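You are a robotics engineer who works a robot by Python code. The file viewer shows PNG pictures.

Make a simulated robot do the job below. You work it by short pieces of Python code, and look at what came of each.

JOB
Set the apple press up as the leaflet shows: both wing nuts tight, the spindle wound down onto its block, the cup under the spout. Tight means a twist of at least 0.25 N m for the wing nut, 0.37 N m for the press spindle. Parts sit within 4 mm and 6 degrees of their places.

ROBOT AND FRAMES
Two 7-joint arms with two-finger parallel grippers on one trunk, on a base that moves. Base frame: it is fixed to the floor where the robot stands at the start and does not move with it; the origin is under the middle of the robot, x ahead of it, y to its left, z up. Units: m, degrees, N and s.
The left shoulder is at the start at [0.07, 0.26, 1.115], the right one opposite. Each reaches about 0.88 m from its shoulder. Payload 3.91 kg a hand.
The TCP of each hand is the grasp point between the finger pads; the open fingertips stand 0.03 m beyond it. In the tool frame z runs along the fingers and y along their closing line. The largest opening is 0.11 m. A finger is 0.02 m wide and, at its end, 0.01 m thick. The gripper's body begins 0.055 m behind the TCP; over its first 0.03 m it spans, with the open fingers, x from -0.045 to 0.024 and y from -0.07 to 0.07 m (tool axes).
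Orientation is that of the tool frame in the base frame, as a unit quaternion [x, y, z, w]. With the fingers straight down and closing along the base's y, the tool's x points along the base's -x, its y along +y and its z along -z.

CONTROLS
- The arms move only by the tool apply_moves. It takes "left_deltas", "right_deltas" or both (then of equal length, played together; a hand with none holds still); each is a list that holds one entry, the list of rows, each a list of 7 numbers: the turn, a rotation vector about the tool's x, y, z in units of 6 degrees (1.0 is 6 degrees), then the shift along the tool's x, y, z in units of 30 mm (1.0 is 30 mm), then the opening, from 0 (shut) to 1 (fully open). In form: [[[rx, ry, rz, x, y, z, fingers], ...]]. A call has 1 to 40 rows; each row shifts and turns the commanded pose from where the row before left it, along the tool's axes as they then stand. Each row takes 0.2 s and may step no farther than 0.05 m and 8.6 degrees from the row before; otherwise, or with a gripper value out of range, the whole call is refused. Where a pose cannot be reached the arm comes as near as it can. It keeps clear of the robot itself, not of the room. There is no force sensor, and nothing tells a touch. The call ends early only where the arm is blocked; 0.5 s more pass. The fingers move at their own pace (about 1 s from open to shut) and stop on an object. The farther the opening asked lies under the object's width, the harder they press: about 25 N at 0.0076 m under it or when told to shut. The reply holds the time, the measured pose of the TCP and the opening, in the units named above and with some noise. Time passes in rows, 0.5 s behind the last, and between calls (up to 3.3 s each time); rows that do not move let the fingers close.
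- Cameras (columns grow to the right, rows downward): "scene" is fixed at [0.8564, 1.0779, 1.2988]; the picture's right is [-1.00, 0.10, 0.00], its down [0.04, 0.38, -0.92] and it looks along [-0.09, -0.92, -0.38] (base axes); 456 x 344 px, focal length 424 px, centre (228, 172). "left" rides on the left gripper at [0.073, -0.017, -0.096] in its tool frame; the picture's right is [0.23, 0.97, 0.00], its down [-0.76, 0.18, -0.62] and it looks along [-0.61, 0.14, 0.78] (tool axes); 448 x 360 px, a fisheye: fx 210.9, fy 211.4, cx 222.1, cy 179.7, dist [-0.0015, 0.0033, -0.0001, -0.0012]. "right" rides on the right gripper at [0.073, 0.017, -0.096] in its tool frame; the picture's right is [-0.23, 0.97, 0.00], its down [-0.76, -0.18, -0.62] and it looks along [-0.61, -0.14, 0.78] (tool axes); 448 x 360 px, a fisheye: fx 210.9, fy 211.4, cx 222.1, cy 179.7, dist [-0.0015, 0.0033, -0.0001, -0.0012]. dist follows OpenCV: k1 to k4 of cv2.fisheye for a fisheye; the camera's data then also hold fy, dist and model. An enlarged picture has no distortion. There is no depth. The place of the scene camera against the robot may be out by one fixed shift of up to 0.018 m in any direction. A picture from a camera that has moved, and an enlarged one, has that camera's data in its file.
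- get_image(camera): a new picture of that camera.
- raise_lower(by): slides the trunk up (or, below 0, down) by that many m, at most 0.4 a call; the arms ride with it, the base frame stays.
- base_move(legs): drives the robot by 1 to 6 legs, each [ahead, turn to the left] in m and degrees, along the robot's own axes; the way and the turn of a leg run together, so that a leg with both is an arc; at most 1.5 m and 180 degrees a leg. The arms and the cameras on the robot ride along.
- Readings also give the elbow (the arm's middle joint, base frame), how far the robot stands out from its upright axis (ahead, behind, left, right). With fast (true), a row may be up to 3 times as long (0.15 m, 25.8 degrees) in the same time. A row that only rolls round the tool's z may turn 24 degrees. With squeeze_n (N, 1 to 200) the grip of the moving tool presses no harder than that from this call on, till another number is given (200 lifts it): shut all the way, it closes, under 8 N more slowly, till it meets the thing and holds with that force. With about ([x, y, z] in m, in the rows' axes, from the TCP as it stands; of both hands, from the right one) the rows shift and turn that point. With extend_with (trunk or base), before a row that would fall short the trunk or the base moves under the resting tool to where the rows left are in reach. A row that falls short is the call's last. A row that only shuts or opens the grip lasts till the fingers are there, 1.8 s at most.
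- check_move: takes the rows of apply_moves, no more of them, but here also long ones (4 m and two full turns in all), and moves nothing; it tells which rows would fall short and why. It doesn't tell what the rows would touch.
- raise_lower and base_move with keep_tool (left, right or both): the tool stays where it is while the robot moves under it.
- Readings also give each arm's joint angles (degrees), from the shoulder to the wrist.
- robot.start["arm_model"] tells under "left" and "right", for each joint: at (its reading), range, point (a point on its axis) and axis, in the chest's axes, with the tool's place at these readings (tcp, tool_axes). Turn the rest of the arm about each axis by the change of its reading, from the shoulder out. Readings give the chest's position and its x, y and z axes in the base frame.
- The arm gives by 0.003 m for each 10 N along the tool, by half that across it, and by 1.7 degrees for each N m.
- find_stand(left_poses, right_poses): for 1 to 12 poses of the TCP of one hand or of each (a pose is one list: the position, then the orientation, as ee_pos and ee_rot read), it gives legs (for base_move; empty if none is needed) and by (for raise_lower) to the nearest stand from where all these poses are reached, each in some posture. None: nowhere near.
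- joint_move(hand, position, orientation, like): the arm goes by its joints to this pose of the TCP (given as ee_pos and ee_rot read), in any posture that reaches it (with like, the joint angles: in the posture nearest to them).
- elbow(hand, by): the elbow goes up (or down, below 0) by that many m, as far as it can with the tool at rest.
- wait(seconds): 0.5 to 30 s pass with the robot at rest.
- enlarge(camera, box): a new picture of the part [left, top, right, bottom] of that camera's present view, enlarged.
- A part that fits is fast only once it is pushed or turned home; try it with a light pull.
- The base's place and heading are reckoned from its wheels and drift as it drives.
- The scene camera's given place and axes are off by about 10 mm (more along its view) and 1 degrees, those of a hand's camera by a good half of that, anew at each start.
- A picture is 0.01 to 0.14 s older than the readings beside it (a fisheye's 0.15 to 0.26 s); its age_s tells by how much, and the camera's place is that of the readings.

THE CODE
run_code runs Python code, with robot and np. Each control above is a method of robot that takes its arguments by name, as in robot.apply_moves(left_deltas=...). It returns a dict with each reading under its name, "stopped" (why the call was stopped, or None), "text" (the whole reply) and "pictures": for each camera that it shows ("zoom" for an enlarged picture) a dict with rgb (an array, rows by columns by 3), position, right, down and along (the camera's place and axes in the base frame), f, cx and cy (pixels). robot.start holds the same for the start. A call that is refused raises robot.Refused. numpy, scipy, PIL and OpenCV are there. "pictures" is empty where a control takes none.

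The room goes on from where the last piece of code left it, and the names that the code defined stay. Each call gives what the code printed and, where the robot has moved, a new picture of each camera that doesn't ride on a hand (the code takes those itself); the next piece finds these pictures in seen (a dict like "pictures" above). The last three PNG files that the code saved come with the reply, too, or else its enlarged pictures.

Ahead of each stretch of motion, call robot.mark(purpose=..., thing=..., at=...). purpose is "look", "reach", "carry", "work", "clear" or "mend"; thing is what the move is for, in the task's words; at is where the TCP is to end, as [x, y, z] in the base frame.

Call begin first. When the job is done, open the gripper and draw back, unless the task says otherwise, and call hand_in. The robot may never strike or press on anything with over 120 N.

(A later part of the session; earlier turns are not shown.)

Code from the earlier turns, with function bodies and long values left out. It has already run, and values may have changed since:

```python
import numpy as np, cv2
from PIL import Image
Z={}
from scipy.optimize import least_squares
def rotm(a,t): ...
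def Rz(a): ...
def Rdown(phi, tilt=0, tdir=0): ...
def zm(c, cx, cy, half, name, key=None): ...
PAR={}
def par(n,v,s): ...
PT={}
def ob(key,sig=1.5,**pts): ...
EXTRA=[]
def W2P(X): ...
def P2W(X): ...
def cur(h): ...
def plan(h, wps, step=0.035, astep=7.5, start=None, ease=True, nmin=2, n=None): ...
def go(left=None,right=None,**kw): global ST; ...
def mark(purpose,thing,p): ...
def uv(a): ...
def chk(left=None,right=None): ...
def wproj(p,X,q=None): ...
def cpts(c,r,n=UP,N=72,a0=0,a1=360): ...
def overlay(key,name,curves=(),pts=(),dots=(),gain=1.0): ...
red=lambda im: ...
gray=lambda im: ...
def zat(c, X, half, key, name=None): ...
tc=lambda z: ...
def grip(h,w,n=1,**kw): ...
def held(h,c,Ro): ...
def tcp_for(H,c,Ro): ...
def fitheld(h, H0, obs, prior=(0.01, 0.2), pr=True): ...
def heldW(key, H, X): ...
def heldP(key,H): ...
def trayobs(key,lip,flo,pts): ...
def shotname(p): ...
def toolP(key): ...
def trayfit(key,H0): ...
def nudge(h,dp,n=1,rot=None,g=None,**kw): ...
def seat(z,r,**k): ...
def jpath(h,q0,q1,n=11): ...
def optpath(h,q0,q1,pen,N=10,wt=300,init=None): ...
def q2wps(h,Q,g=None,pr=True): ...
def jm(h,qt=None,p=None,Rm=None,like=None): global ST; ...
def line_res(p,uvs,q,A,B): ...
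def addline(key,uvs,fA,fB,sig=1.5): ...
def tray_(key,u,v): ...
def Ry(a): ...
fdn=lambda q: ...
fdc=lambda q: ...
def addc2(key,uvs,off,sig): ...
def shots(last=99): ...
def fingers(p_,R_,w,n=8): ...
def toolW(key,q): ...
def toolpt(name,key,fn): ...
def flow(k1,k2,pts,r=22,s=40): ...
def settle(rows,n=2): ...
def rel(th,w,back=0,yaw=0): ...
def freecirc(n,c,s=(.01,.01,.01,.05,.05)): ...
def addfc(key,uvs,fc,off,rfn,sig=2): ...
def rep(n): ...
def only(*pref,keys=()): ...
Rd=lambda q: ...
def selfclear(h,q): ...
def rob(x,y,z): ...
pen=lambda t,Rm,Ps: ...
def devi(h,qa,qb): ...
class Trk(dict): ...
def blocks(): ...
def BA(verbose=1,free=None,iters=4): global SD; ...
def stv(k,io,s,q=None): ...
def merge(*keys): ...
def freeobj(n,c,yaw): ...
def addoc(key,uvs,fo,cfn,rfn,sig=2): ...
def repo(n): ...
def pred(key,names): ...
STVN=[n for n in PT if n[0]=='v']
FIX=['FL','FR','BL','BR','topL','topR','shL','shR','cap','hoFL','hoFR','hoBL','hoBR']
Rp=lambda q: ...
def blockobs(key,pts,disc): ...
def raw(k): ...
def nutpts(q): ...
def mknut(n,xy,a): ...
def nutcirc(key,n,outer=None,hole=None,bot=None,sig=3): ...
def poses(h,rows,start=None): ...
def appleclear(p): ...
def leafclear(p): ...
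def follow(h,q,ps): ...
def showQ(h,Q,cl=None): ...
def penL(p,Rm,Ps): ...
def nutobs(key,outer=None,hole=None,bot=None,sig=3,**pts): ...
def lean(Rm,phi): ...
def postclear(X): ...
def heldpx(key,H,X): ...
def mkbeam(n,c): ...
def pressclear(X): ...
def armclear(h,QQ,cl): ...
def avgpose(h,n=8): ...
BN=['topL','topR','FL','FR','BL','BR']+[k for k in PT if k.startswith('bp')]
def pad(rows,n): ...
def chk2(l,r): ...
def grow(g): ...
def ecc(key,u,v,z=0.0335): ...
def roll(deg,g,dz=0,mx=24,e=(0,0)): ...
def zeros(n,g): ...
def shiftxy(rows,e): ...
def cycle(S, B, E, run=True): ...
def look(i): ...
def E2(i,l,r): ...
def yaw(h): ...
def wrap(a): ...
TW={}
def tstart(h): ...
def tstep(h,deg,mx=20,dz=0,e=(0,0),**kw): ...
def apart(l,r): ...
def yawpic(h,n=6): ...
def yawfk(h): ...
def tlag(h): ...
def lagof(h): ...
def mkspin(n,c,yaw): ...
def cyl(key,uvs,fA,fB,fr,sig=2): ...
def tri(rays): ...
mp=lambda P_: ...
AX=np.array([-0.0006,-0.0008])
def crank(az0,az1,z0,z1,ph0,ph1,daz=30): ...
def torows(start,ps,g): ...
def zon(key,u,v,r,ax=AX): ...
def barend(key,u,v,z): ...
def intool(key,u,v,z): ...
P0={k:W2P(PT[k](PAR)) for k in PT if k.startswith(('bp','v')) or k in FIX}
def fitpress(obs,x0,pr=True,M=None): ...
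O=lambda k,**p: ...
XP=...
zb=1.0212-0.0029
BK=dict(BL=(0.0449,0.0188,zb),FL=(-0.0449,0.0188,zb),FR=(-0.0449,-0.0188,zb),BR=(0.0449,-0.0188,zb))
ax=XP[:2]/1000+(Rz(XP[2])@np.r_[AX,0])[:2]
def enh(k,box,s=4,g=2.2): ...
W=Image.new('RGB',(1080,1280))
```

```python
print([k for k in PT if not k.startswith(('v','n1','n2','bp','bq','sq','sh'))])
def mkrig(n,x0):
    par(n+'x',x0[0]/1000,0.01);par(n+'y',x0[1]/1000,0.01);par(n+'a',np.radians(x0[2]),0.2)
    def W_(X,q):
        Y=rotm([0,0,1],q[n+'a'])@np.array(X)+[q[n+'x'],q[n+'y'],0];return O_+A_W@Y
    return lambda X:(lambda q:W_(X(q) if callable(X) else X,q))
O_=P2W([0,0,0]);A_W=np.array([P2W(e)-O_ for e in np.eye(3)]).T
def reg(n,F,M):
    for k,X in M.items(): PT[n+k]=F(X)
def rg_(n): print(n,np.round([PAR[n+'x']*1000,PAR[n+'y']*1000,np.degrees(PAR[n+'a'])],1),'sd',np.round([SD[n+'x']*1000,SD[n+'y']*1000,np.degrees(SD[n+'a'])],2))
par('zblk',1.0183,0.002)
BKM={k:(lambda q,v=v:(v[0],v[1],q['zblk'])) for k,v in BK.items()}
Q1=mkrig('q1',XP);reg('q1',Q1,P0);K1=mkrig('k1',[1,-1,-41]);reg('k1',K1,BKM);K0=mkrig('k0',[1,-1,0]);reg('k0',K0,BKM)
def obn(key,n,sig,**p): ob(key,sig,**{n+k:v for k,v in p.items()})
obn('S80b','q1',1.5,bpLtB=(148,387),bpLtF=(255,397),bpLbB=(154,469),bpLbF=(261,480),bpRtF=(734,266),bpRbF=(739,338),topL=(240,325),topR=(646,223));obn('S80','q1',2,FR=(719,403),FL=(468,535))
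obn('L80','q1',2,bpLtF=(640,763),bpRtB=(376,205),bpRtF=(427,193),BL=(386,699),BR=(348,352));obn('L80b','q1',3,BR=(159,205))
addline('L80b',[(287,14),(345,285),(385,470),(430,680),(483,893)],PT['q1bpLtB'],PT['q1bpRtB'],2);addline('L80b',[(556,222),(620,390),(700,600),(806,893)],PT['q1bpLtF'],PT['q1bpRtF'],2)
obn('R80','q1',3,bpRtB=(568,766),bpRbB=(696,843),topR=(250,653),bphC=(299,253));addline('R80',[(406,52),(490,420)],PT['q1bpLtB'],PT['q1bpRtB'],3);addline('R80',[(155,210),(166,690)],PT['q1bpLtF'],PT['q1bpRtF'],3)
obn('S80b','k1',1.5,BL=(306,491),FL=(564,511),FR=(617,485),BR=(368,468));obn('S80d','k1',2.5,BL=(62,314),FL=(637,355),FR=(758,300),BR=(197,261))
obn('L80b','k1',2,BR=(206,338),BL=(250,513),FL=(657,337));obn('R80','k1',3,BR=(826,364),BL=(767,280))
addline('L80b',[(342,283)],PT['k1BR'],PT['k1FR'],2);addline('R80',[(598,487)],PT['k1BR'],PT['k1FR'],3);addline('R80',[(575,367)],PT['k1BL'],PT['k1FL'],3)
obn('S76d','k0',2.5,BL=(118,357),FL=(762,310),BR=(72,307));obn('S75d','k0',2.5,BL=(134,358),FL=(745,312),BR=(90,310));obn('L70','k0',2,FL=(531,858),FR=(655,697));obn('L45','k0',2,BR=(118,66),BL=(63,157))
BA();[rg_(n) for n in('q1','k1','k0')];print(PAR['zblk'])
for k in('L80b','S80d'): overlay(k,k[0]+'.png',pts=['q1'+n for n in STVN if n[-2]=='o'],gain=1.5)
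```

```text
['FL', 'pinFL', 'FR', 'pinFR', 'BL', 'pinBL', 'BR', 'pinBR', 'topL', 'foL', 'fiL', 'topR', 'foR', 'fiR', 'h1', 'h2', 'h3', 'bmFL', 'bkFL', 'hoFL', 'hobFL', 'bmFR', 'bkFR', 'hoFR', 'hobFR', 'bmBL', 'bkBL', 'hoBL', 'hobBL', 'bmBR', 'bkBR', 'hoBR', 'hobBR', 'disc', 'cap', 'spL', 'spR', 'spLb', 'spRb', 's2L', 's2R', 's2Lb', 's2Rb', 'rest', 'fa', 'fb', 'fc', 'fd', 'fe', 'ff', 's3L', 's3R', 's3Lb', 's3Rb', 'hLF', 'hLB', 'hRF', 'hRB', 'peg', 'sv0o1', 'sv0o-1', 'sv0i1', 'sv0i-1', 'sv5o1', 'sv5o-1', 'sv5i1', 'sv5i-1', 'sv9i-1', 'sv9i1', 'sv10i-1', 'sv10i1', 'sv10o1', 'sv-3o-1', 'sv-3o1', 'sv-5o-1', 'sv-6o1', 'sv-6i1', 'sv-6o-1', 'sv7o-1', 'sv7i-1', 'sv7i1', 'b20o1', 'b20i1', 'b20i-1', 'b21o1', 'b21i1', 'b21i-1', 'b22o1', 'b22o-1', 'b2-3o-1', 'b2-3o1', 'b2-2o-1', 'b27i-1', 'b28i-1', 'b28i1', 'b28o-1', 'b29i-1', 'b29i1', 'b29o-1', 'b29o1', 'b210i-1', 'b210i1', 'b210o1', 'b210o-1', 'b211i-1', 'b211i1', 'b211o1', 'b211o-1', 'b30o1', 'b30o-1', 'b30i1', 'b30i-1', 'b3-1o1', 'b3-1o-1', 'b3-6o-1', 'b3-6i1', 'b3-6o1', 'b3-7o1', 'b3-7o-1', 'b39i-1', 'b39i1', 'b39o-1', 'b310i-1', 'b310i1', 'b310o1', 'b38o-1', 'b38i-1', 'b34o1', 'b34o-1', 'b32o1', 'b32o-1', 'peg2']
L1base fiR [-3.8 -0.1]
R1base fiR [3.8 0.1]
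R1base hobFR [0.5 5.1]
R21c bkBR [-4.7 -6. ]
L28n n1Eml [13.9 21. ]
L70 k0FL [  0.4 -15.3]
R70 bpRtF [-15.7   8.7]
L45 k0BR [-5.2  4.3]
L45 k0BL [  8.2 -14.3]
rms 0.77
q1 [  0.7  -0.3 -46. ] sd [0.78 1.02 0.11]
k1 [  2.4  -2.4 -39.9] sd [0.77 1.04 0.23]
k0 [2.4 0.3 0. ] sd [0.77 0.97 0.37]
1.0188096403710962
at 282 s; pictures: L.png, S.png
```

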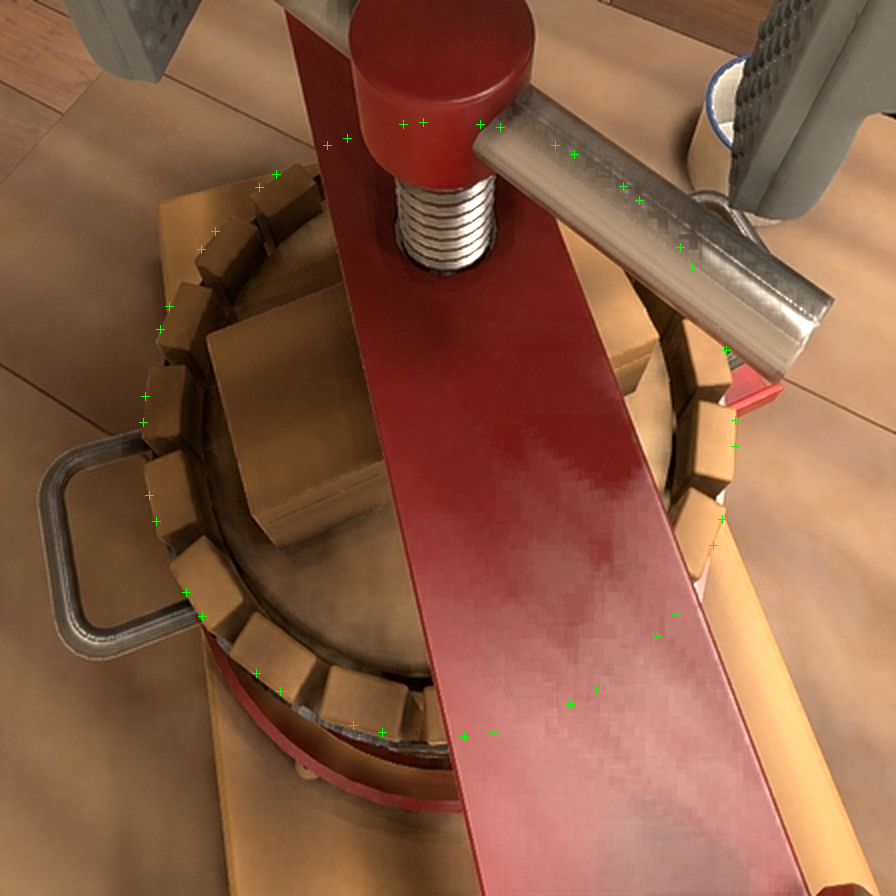

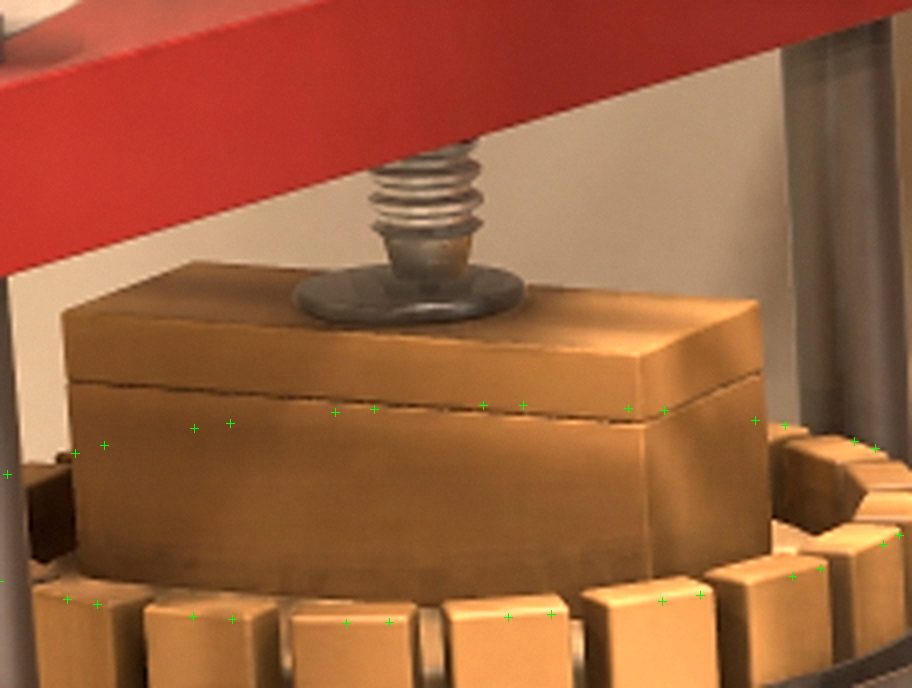

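```python
for k in ('s2L','s2R','s2Lb','s2Rb','s3L','s3R','s3Lb','s3Rb','pinFL','pinFR','pinBL','pinBR','foL','fiL','foR','fiR','v0op','v0om','v10op','v10om','v5op','v5om'): print(k,np.round(W2P(PT[k](PAR))*1000,1),end='; ')
for k in ('s3L','s3R','s3Lb','s3Rb','pinFL','pinFR','pinBL','pinBR','foL','fiL','foR','fiR'): P0[k]=W2P(PT[k](PAR))
reg('q1',Q1,P0);print()
pred('S80e',['q1'+k for k in ('s3L','s3R','s3Lb','s3Rb','pinFL','pinFR','foL','fiL','foR','fiR','FR','FL')])
V1=mkrig('w1',[1,-1,-37]);reg('w1',V1,{k:P0[k] for k in STVN})
pred('L80b',['w1'+n for n in STVN if n[-2]=='o'])
overlay('L80b','L.png',pts=['w1'+n for n in STVN if n[-2]=='o'],gain=1.5)
```

```text
s2L [-116.1   16.8  885.8]; s2R [-116.3  -15.9  885.8]; s2Lb [-116.1   16.8  870.5]; s2Rb [-116.3  -15.9  870.5]; s3L [-115.9   18.1  885.5]; s3R [-116.5  -14.6  885.5]; s3Lb [-115.9   18.1  870.2]; s3Rb [-116.5  -14.6  870.2]; pinFL [-57.5  57.5 881.7]; pinFR [-57.5 -57.5 881.7]; pinBL [ 57.5  57.5 881.7]; pinBR [ 57.5 -57.5 881.7]; foL [-83.6 129.7 800.6]; fiL [-83.6  85.8 800.6]; foR [ -83.6 -129.7  800.6]; fiR [-83.6 -85.8 800.6]; v0op [-67.8  -8.7 990.2]; v0om [-67.7   7.2 990.2]; v10op [ 69.9   6.3 990.1]; v10om [ 69.8  -9.6 990.1]; v5op [  8.5 -70.  990.2]; v5om [ -7.4 -69.9 990.2]; 
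S80e q1s3L=(588,255), q1s3R=(683,208), q1s3Lb=(592,335), q1s3Rb=(685,287), q1pinFL=(200,292), q1pinFR=(532,130), q1foR=(843,439), q1fiR=(735,503), q1FR=(845,110), q1FL=(86,503)
L80b w1v10op=(160,545), w1v10om=(142,473), w1v11op=(213,637), w1v11om=(171,571), w1v12op=(298,705), w1v12om=(233,658), w1v13op=(404,737), w1v13om=(325,718), w1v14op=(515,727), w1v14om=(433,739), w1v15op=(613,675), w1v15om=(543,717), w1v16op=(685,594), w1v16om=(635,656), w1v17op=(724,497), w1v17om=(699,569), w1v18op=(731,398), w1v18om=(729,470), w1v19op=(709,308), w1v19om=(728,373), w1v0op=(665,232), w1v0om=(699,286), w1v1op=(605,175), w1v1om=(650,215), w1v2op=(535,139), w1v2om=(587,164), w1v3op=(459,123), w1v3om=(515,133), w1v4op=(382,128), w1v4om=(438,122), w1v5op=(308,154), w1v5om=(362,133), w1v6op=(241,201), w1v6om=(289,165), w1v7op=(187,267), w1v7om=(225,217), w1v8op=(151,350), w1v8om=(175,288), w1v9op=(140,446), w1v9om=(145,375)
at 282 s; pictures: L.png
```

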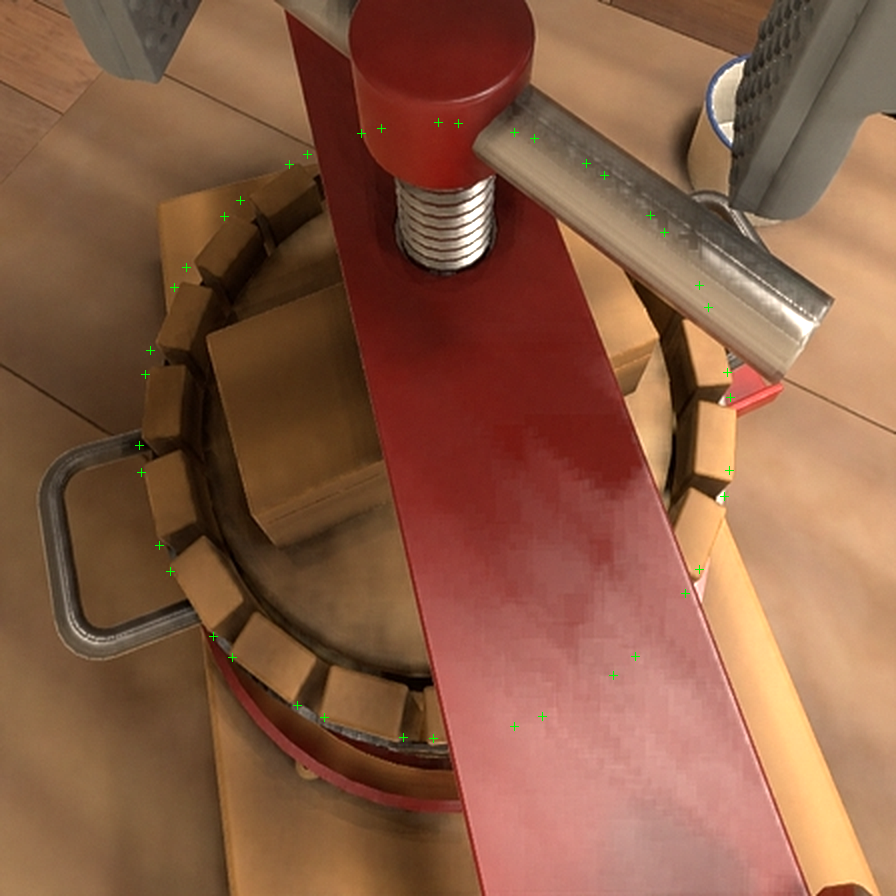

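```python
TR=dict(L=(-0.1156,0.0164,0.8855),R=(-0.1156,-0.0164,0.8855),Lb=(-0.1156,0.0164,0.8702),Rb=(-0.1156,-0.0164,0.8702))
T1=mkrig('t1',[0.5,-0.5,-40]);reg('t1',T1,TR)
EXTRA.append(lambda q:np.array([(q['t1x']-q['q1x'])/0.001,(q['t1y']-q['q1y'])/0.001]))
obn('S80e','t1',2,L=(633,228),R=(704,184),Lb=(636,310),Rb=(705,262));obn('S80e','q1',3,pinFL=(201,290),foR=(844,441),fiR=(737,502),FR=(846,110),FL=(88,503))
obn('L80b','w1',3,v10op=(163,540),v10om=(146,463),v11op=(219,637),v11om=(169,567),v12op=(297,703),v12om=(230,656),v13op=(402,738),v13om=(321,714),v9op=(143,441),v9om=(149,369),v8op=(156,346),v8om=(183,284),v7op=(196,262),v7om=(229,215),v17op=(726,509),v18om=(732,484),v18op=(735,406),v19om=(731,384))
BA(0);[rg_(n) for n in('q1','t1','w1','k1')]
c0=(P0['v0op']+P0['v0om']+P0['v10op']+P0['v10om'])/4;d_=(P0['v10op']+P0['v10om']-P0['v0op']-P0['v0om']);print('basket before',np.round(c0*1000,1),np.degrees(np.arctan2(d_[1],d_[0])))
def relto(n,base,c=(0,0,0)):
    X=Rz(np.degrees(PAR[n+'a']))@np.array(c)+[PAR[n+'x']-PAR[base+'x'],PAR[n+'y']-PAR[base+'y'],0];return np.round((Rz(-np.degrees(PAR[base+'a']))@X)[:2]*1000,1),round(np.degrees(PAR[n+'a']-PAR[base+'a']),1)
print('tray',relto('t1','q1'),'basket',relto('w1','q1',c0),'block',relto('k1','q1'))
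```

```text
rms 0.77
q1 [  0.6  -0.3 -46. ] sd [0.76 0.98 0.11]
t1 [  1.4  -0.9 -39. ] sd [0.93 1.17 0.47]
w1 [  1.    0.1 -38.4] sd [0.79 1.01 0.19]
k1 [  2.4  -2.5 -39.9] sd [0.77 1.   0.23]
basket before [  1.   -1.2 990.2] -0.3859499855644498
tray (array([0.9, 0.1]), np.float64(7.0)) basket (array([ 1.1, -0.6]), np.float64(7.6)) block (array([ 2.8, -0.3]), np.float64(6.1))
at 282 s; pictures: none, as the robot has not moved
```

```python
p0,R0=cur('left');A2=np.array([-0.0002,-0.0006])
wL=[(np.r_[A2,1.160],Rdown(13),0.095),(np.r_[A2,1.166],Rdown(-15),0.11),(np.r_[A2,1.160],Rdown(-60),0.11),(np.r_[A2,1.135],Rdown(-86),0.11),(np.r_[A2,1.105],Rdown(-88),0.11),(np.r_[A2,1.085],Rdown(-88),0.11)]
rows=plan('left',wL,step=0.014,astep=14)
FP=np.array([[x,y,z] for x in(-0.01,0.01) for y in(0,0.0135) for z in np.linspace(0.03,-0.05,9)])
def fingerpts(p,Rm,g): return np.array([p+Rm@np.array([x,s*(g/2+y),z]) for x,y,z in FP for s in(1,-1)])
def barclear(X,az=75.5,z=1.1167):
    d=np.r_[uv(az)[:2],0];v=X-np.r_[A2,z];t=np.clip(v@d,-0.0553,0.0553);return np.linalg.norm(v-t*d)-0.0055
def beamclear(X,yaw_): return pressclear(Rz(-yaw_)@(X-np.r_[A2,0]))
for (p,Rm),r in zip(poses('left',rows),rows):
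    F=fingerpts(p,Rm,r[6]*0.11);print(round(p[2],3),round(np.degrees(np.arctan2(Rm[1,0],Rm[0,0]))),'bar %.3f beam %.3f'%(min(barclear(X) for X in F),min(beamclear(X,-46) for X in F)),end=' | ')
print();print(apart(rows,zeros(1,0.036)));chk(left=rows+roll(-66,0.11,0,4))
zc_=p0[2]-1.1167;print('bar az',yaw('left')-np.degrees(np.arctan2(*(intool('L80b',806,338,zc_)-intool('L80b',442,38,zc_-0.0103))[::-1])))
```

```text
1.145 14 bar 0.004 beam 0.047 | 1.155 13 bar 0.009 beam 0.058 | 1.162 7 bar 0.012 beam 0.065 | 1.165 -6 bar 0.013 beam 0.067 | 1.166 -18 bar 0.015 beam 0.064 | 1.165 -31 bar 0.014 beam 0.058 | 1.163 -44 bar 0.019 beam 0.057 | 1.161 -57 bar 0.028 beam 0.054 | 1.153 -70 bar 0.035 beam 0.052 | 1.138 -83 bar 0.042 beam 0.040 | 1.125 -87 bar 0.044 beam 0.028 | 1.112 -88 bar 0.044 beam 0.017 | 1.099 -88 bar 0.044 beam 0.010 | 1.09 -88 bar 0.044 beam 0.010 | 1.085 -88 bar 0.044 beam 0.010 | 
0.14
CHK every row is in reach
bar az 77.78248116119342
at 282 s; pictures: scene
```

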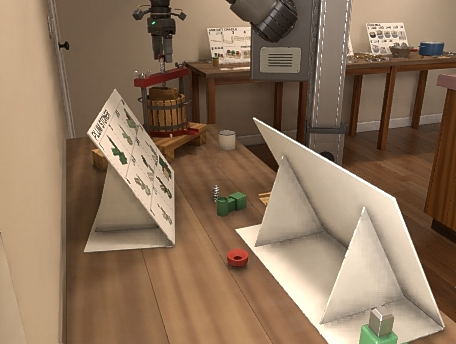

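```python
mark('mend','apple press, turned on the table',np.r_[A2,1.085])
go(left=settle(rows),fast=True)
zm('scene',325,150,85,'z1.png','S81');zat('left',P2W([0,0,1.07]),130,'L81','z2.png')
```

```text
left: P[0.0001 0.0019 1.0834] z[-0.004  0.005 -1.   ] xaz -88.0 open 0.11 q [129.3, 4.2, -122.2, 117.3, -47.7, 23.3, -42.5] elbow [0.037 0.204 1.478]
t 285.2 stopped None chest z 1.2503
at 285 s; pictures: scene, z1.png, z2.png
```

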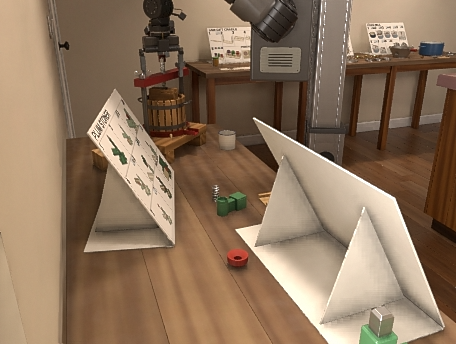

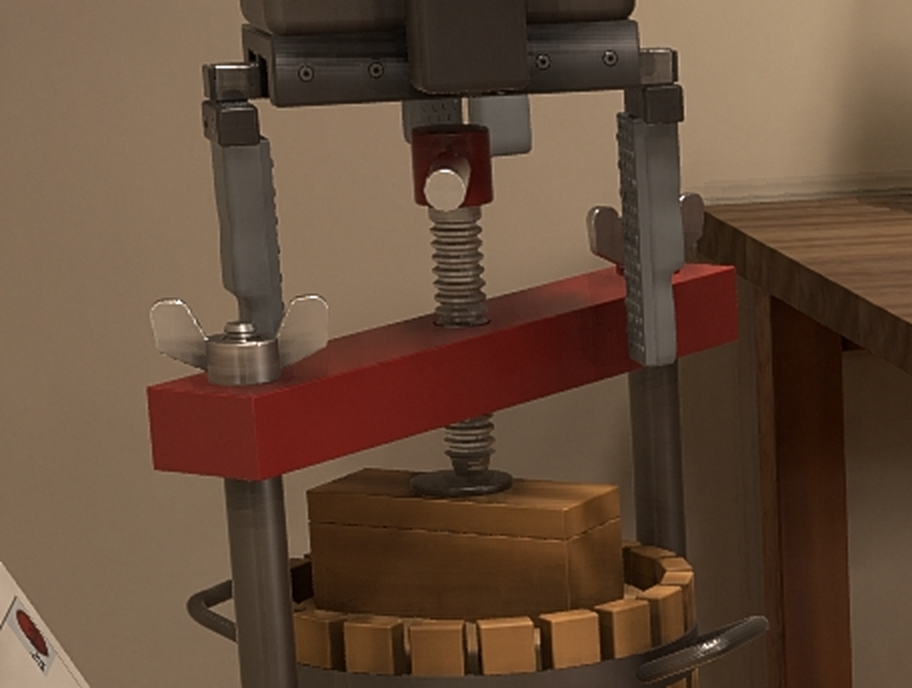

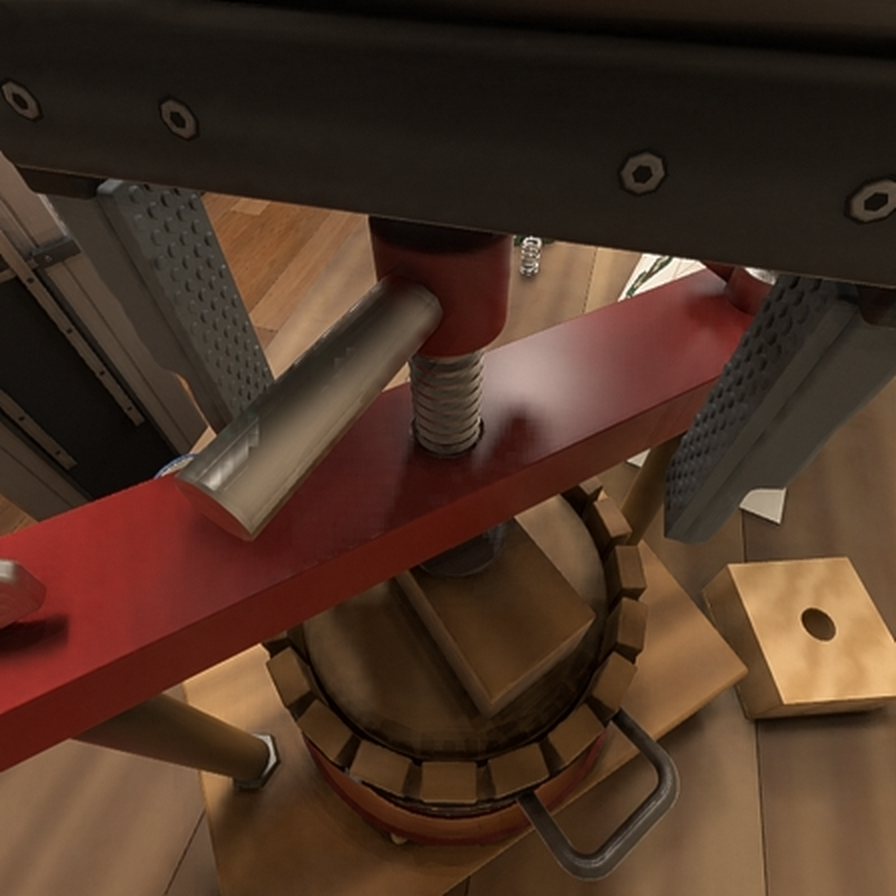

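```python
tstart('left')
rows=nudge('left',[0,-0.002,0],2,rot=[0,0,10])+roll(-8,0.11,0,2)+roll(-32,0.11,0,3.2)
go(left=settle(rows));TW['left']['s']=-50;tlag('left')
zm('scene',325,150,85,'z1.png','S82');zm('scene',325,230,150,'a.png','S82b');zat('left',P2W([0,0,1.07]),130,'L82','z2.png')
```

```text
left: P[-0.0018 -0.003   1.0831] z[ 0.  0. -1.] xaz -44.9 open 0.1101 q [127.4, 4.9, -119.0, 116.9, -51.2, 22.8, 0.2] elbow [0.046 0.207 1.468]
t 289.1 stopped None chest z 1.2499
left turned -50 lag: pose -6.95  joints -7.08  picture -7.01
at 289 s; pictures: scene, z1.png, a.png, z2.png
```

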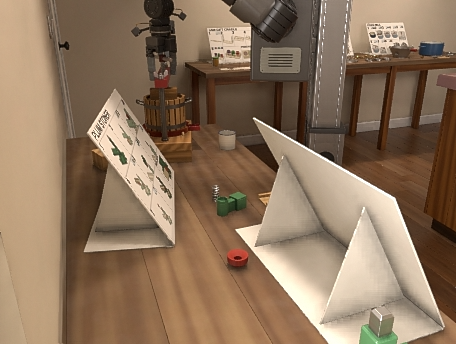

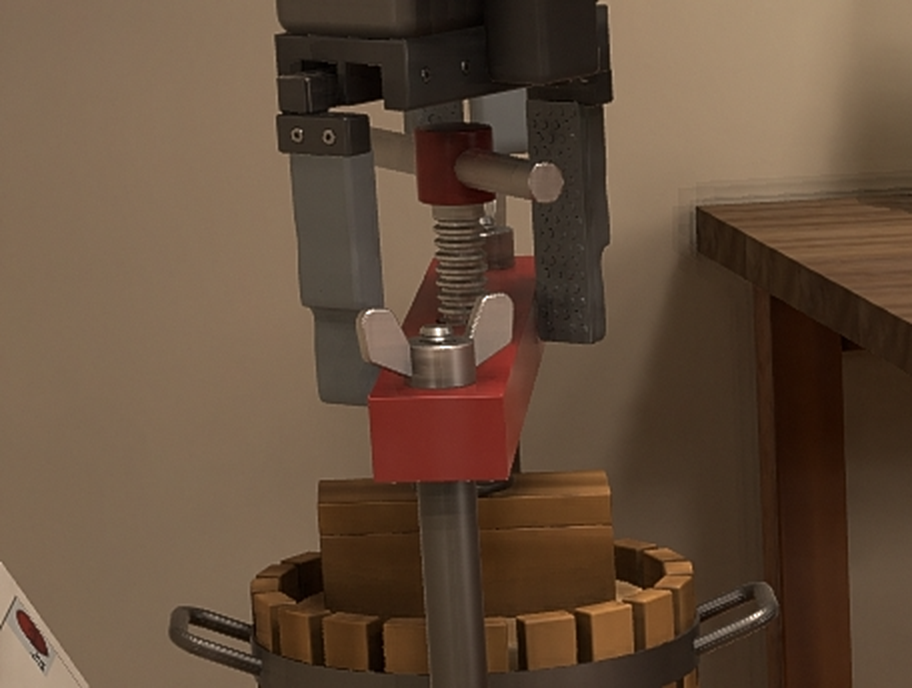

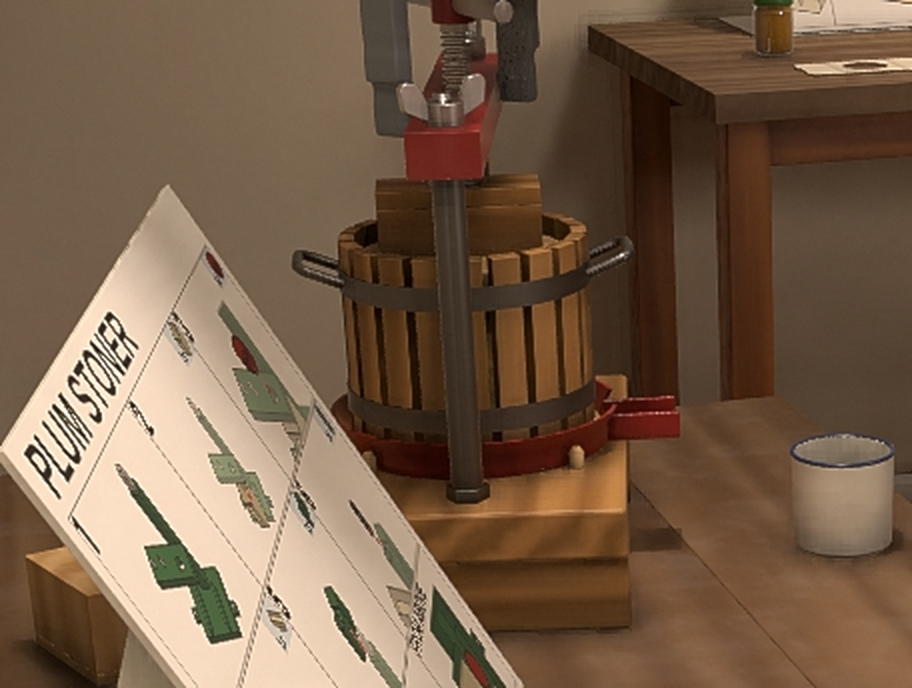

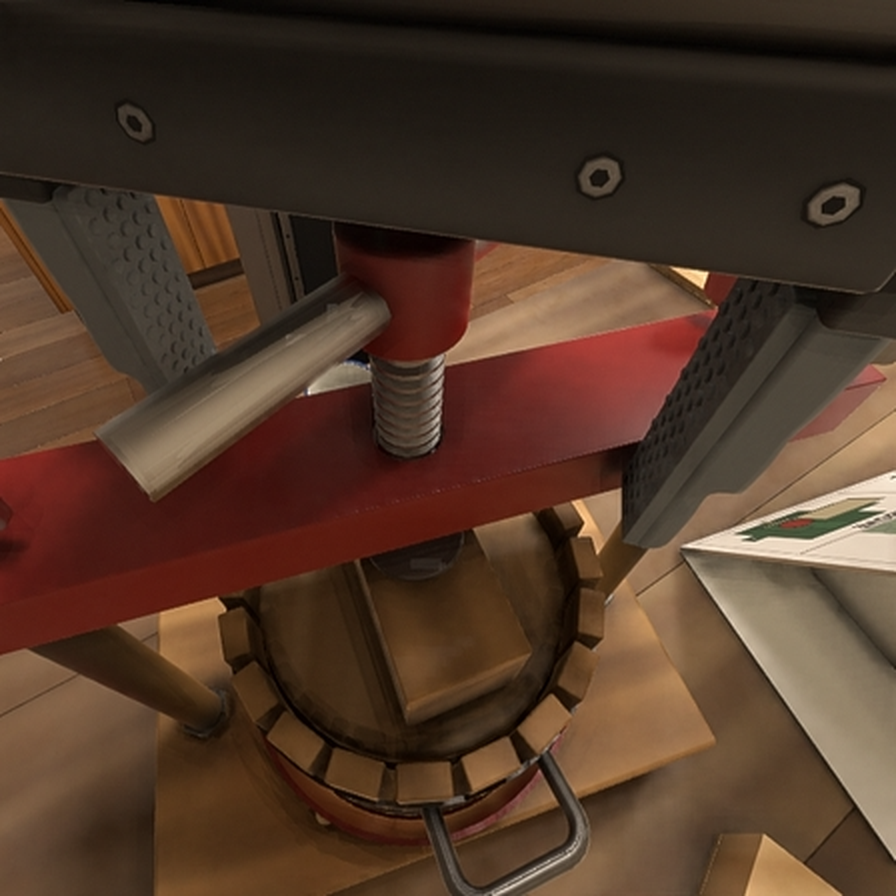

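```python
x=fitpress(O('S82',bpLtB=(369,398),bpLtF=(503,396),bpLbB=(374,480),bpLbF=(507,479),topL=(434,328),bpRtB=(437,257))+O('S82b',FL=(628,513),FR=(624,377))+O('L82',BL=(716,742)),[0,0,-15])
print('tray');fitpress(O('S82b',L=(679,411),R=(675,397),Lb=(680,437)),[0,0,-8],M=TR)
print('block');fitpress(O('S82',BL=(317,504),FL=(610,494),FR=(607,470),BR=(319,481))+O('L82',BL=(530,650),BR=(408,713)),[0,0,-8],M=BK)
```

```text
[ -1.6  -3.  -15.1] rms 1.5 sd [0.22 0.62 0.08]
tray
[ -1.7  -6.8 -11.7] rms 0.5 sd [0.79 2.74 1.25]
block
[  1.3  -6.1 -10.8] rms 1.0 sd [0.19 0.54 0.43]
at 289 s; pictures: none, as the robot has not moved
```

```python
go(left=settle(nudge('left',[0.0012,0.002,0],5,rot=[0,0,15.0])+roll(12,0.11,0,4)));TW['left']['s']=-53;tlag('left')
zm('scene',325,150,85,'z1.png','S83');zm('scene',370,275,50,'a.png','S83b');zat('left',P2W([0,0,1.0]),110,'L83','z2.png')
pred('L83',BN)
```

```text
left: P[ 0.0022 -0.0012  1.0844] z[-0.001 -0.002 -1.   ] xaz -34.7 open 0.1095 q [126.8, 5.6, -118.7, 116.9, -52.1, 22.4, 9.7] elbow [0.049 0.207 1.466]
t 291.2 stopped None chest z 1.2504
left turned -53 lag: pose 0.26  joints 0.16  picture 0.20
L83 topL=(870,61), FL=(603,265), FR=(146,419), BL=(792,555), BR=(176,862), bpLtF=(846,52), bpLbF=(807,114), bphL=(833,111), bphLb=(792,173), bphC=(443,228), bphCb=(443,285)
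at 291 s; pictures: scene, z1.png, a.png, z2.png
```

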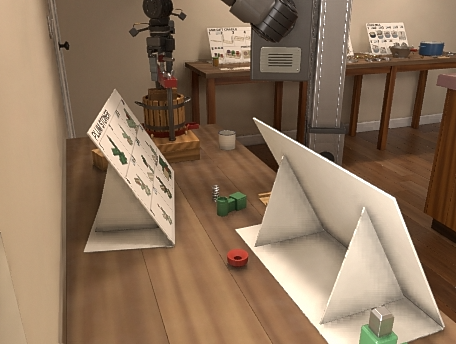

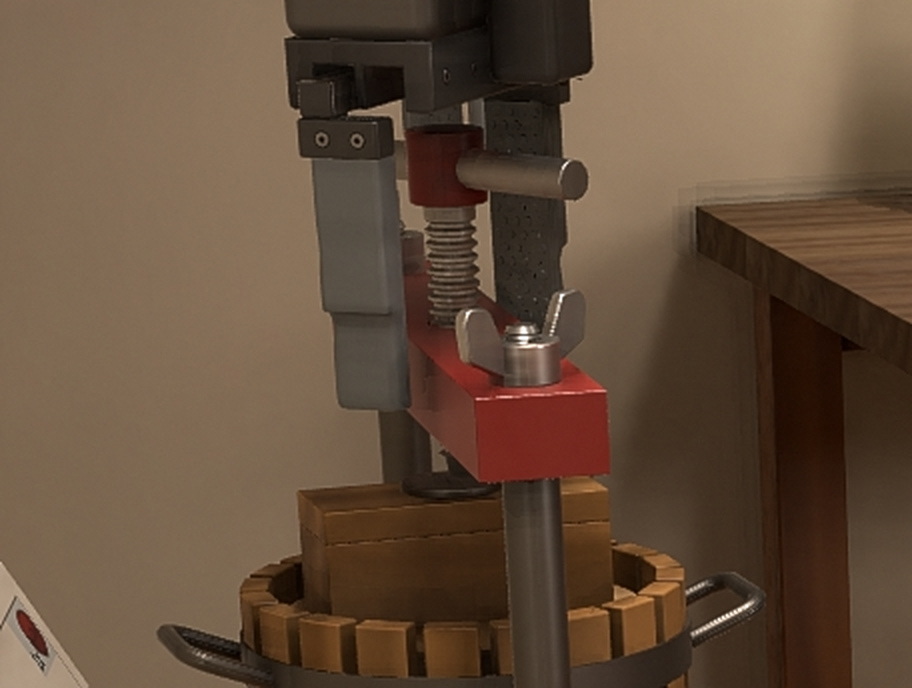

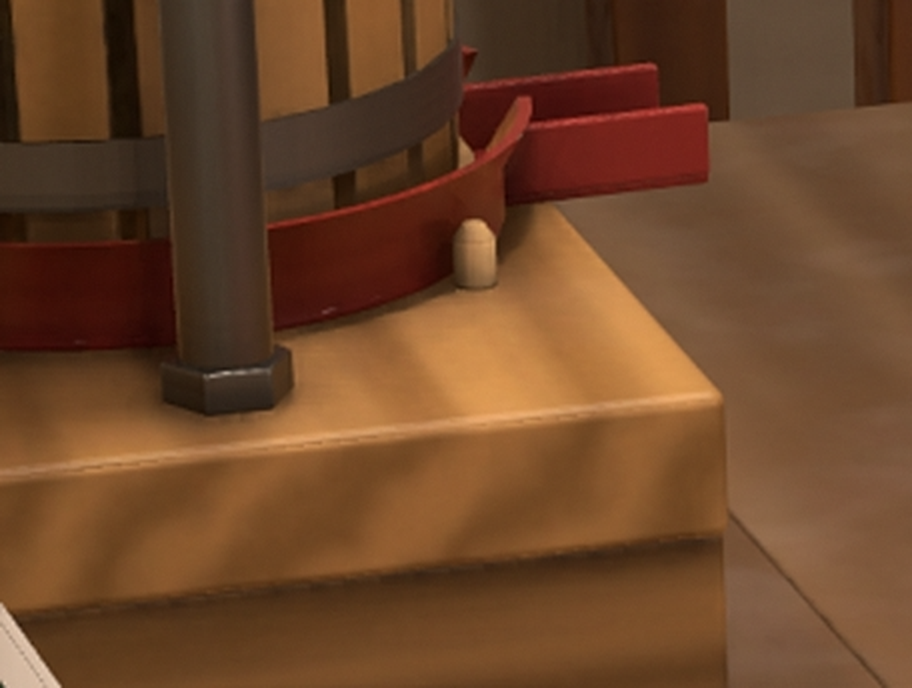

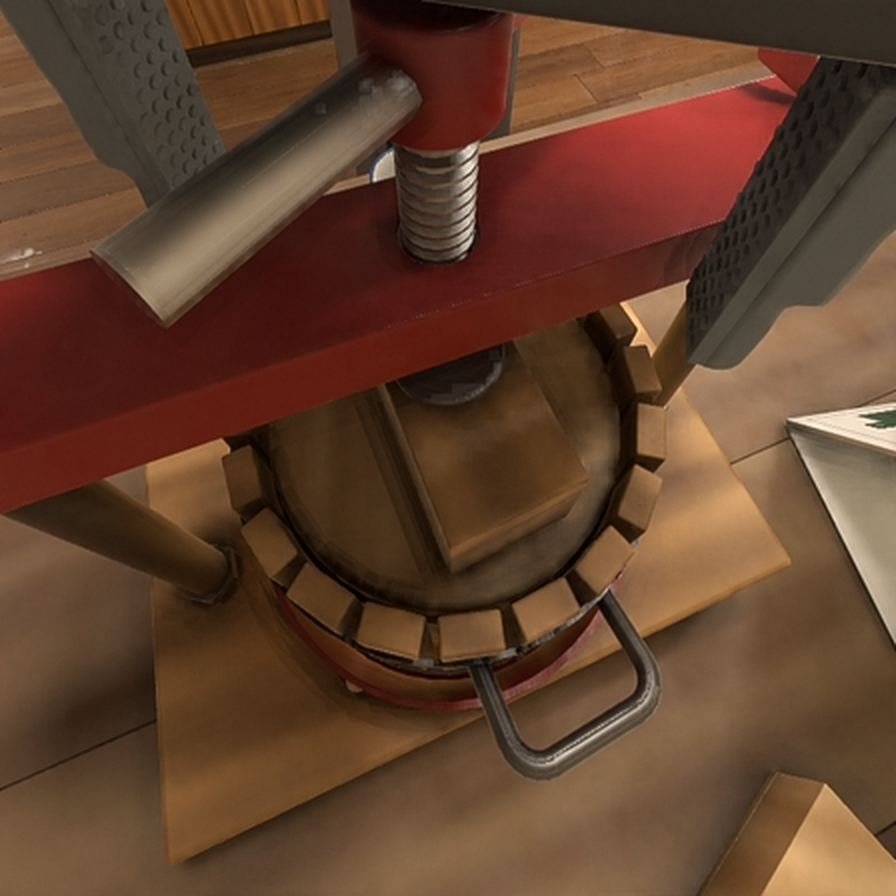

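```python
Q2=mkrig('q2',[1,-2,0]);reg('q2',Q2,P0);K2=mkrig('k2',[3,-2,4]);reg('k2',K2,BKM);T2=mkrig('t2',[1,-2,4]);reg('t2',T2,TR);V2=mkrig('w2',[1,-2,4]);reg('w2',V2,{k:P0[k] for k in STVN})
EXTRA.append(lambda q:np.array([(q['t2x']-q['q2x'])/0.001,(q['t2y']-q['q2y'])/0.001]))
obn('S83','q2',1.5,bpLtB=(475,398),bpLtF=(607,391),bpLbB=(480,480),bpLbF=(610,473),topL=(521,327));obn('S83b','q2',3,FL=(721,400),pinFL=(475,222))
obn('L83','q2',2,BL=(791,561),BR=(168,864),FR=(144,466) if 0 else (0,0)) if 0 else obn('L83','q2',2,BL=(791,561),BR=(168,864))
addline('L83',[(0,449),(330,342),(560,270),(720,222)],PT['q2bpLtB'],PT['q2bpRtB'],2);addline('L83',[(0,281),(330,193),(600,123),(770,78)],PT['q2bpLtF'],PT['q2bpRtF'],2)
obn('S83b','t2',2,L=(706,104),R=(656,63),Lb=(709,182))
obn('S83','k2',1.5,BL=(322,511),FL=(608,490),BR=(298,491));obn('L83','k2',2,BL=(587,478),BR=(450,555));addline('L83',[(383,385)],PT['k2BR'],PT['k2FR'],2);addline('L83',[(514,343)],PT['k2BL'],PT['k2FL'],2)
pred('L83',['w2'+n for n in STVN if n[-2]=='o'])
```

```text
L83 w2v10op=(576,607), w2v10om=(522,638), w2v11op=(630,546), w2v11om=(593,592), w2v12op=(657,476), w2v12om=(640,528), w2v13op=(660,406), w2v13om=(660,457), w2v14op=(641,343), w2v14om=(656,388), w2v15op=(607,292), w2v15om=(633,328), w2v16op=(563,254), w2v16om=(596,280), w2v17op=(512,229), w2v17om=(549,246), w2v18op=(457,219), w2v18om=(497,225), w2v19op=(402,222), w2v19om=(442,218), w2v0op=(348,238), w2v0om=(387,225), w2v1op=(299,269), w2v1om=(334,245), w2v2op=(258,313), w2v2om=(287,279), w2v3op=(229,369), w2v3om=(249,327), w2v4op=(218,436), w2v4om=(224,386), w2v5op=(230,508), w2v5om=(219,455), w2v6op=(268,575), w2v6om=(238,527), w2v7op=(332,627), w2v7om=(283,591), w2v8op=(414,653), w2v8om=(353,637), w2v9op=(500,645), w2v9om=(437,654)
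at 291 s; pictures: none, as the robot has not moved
```

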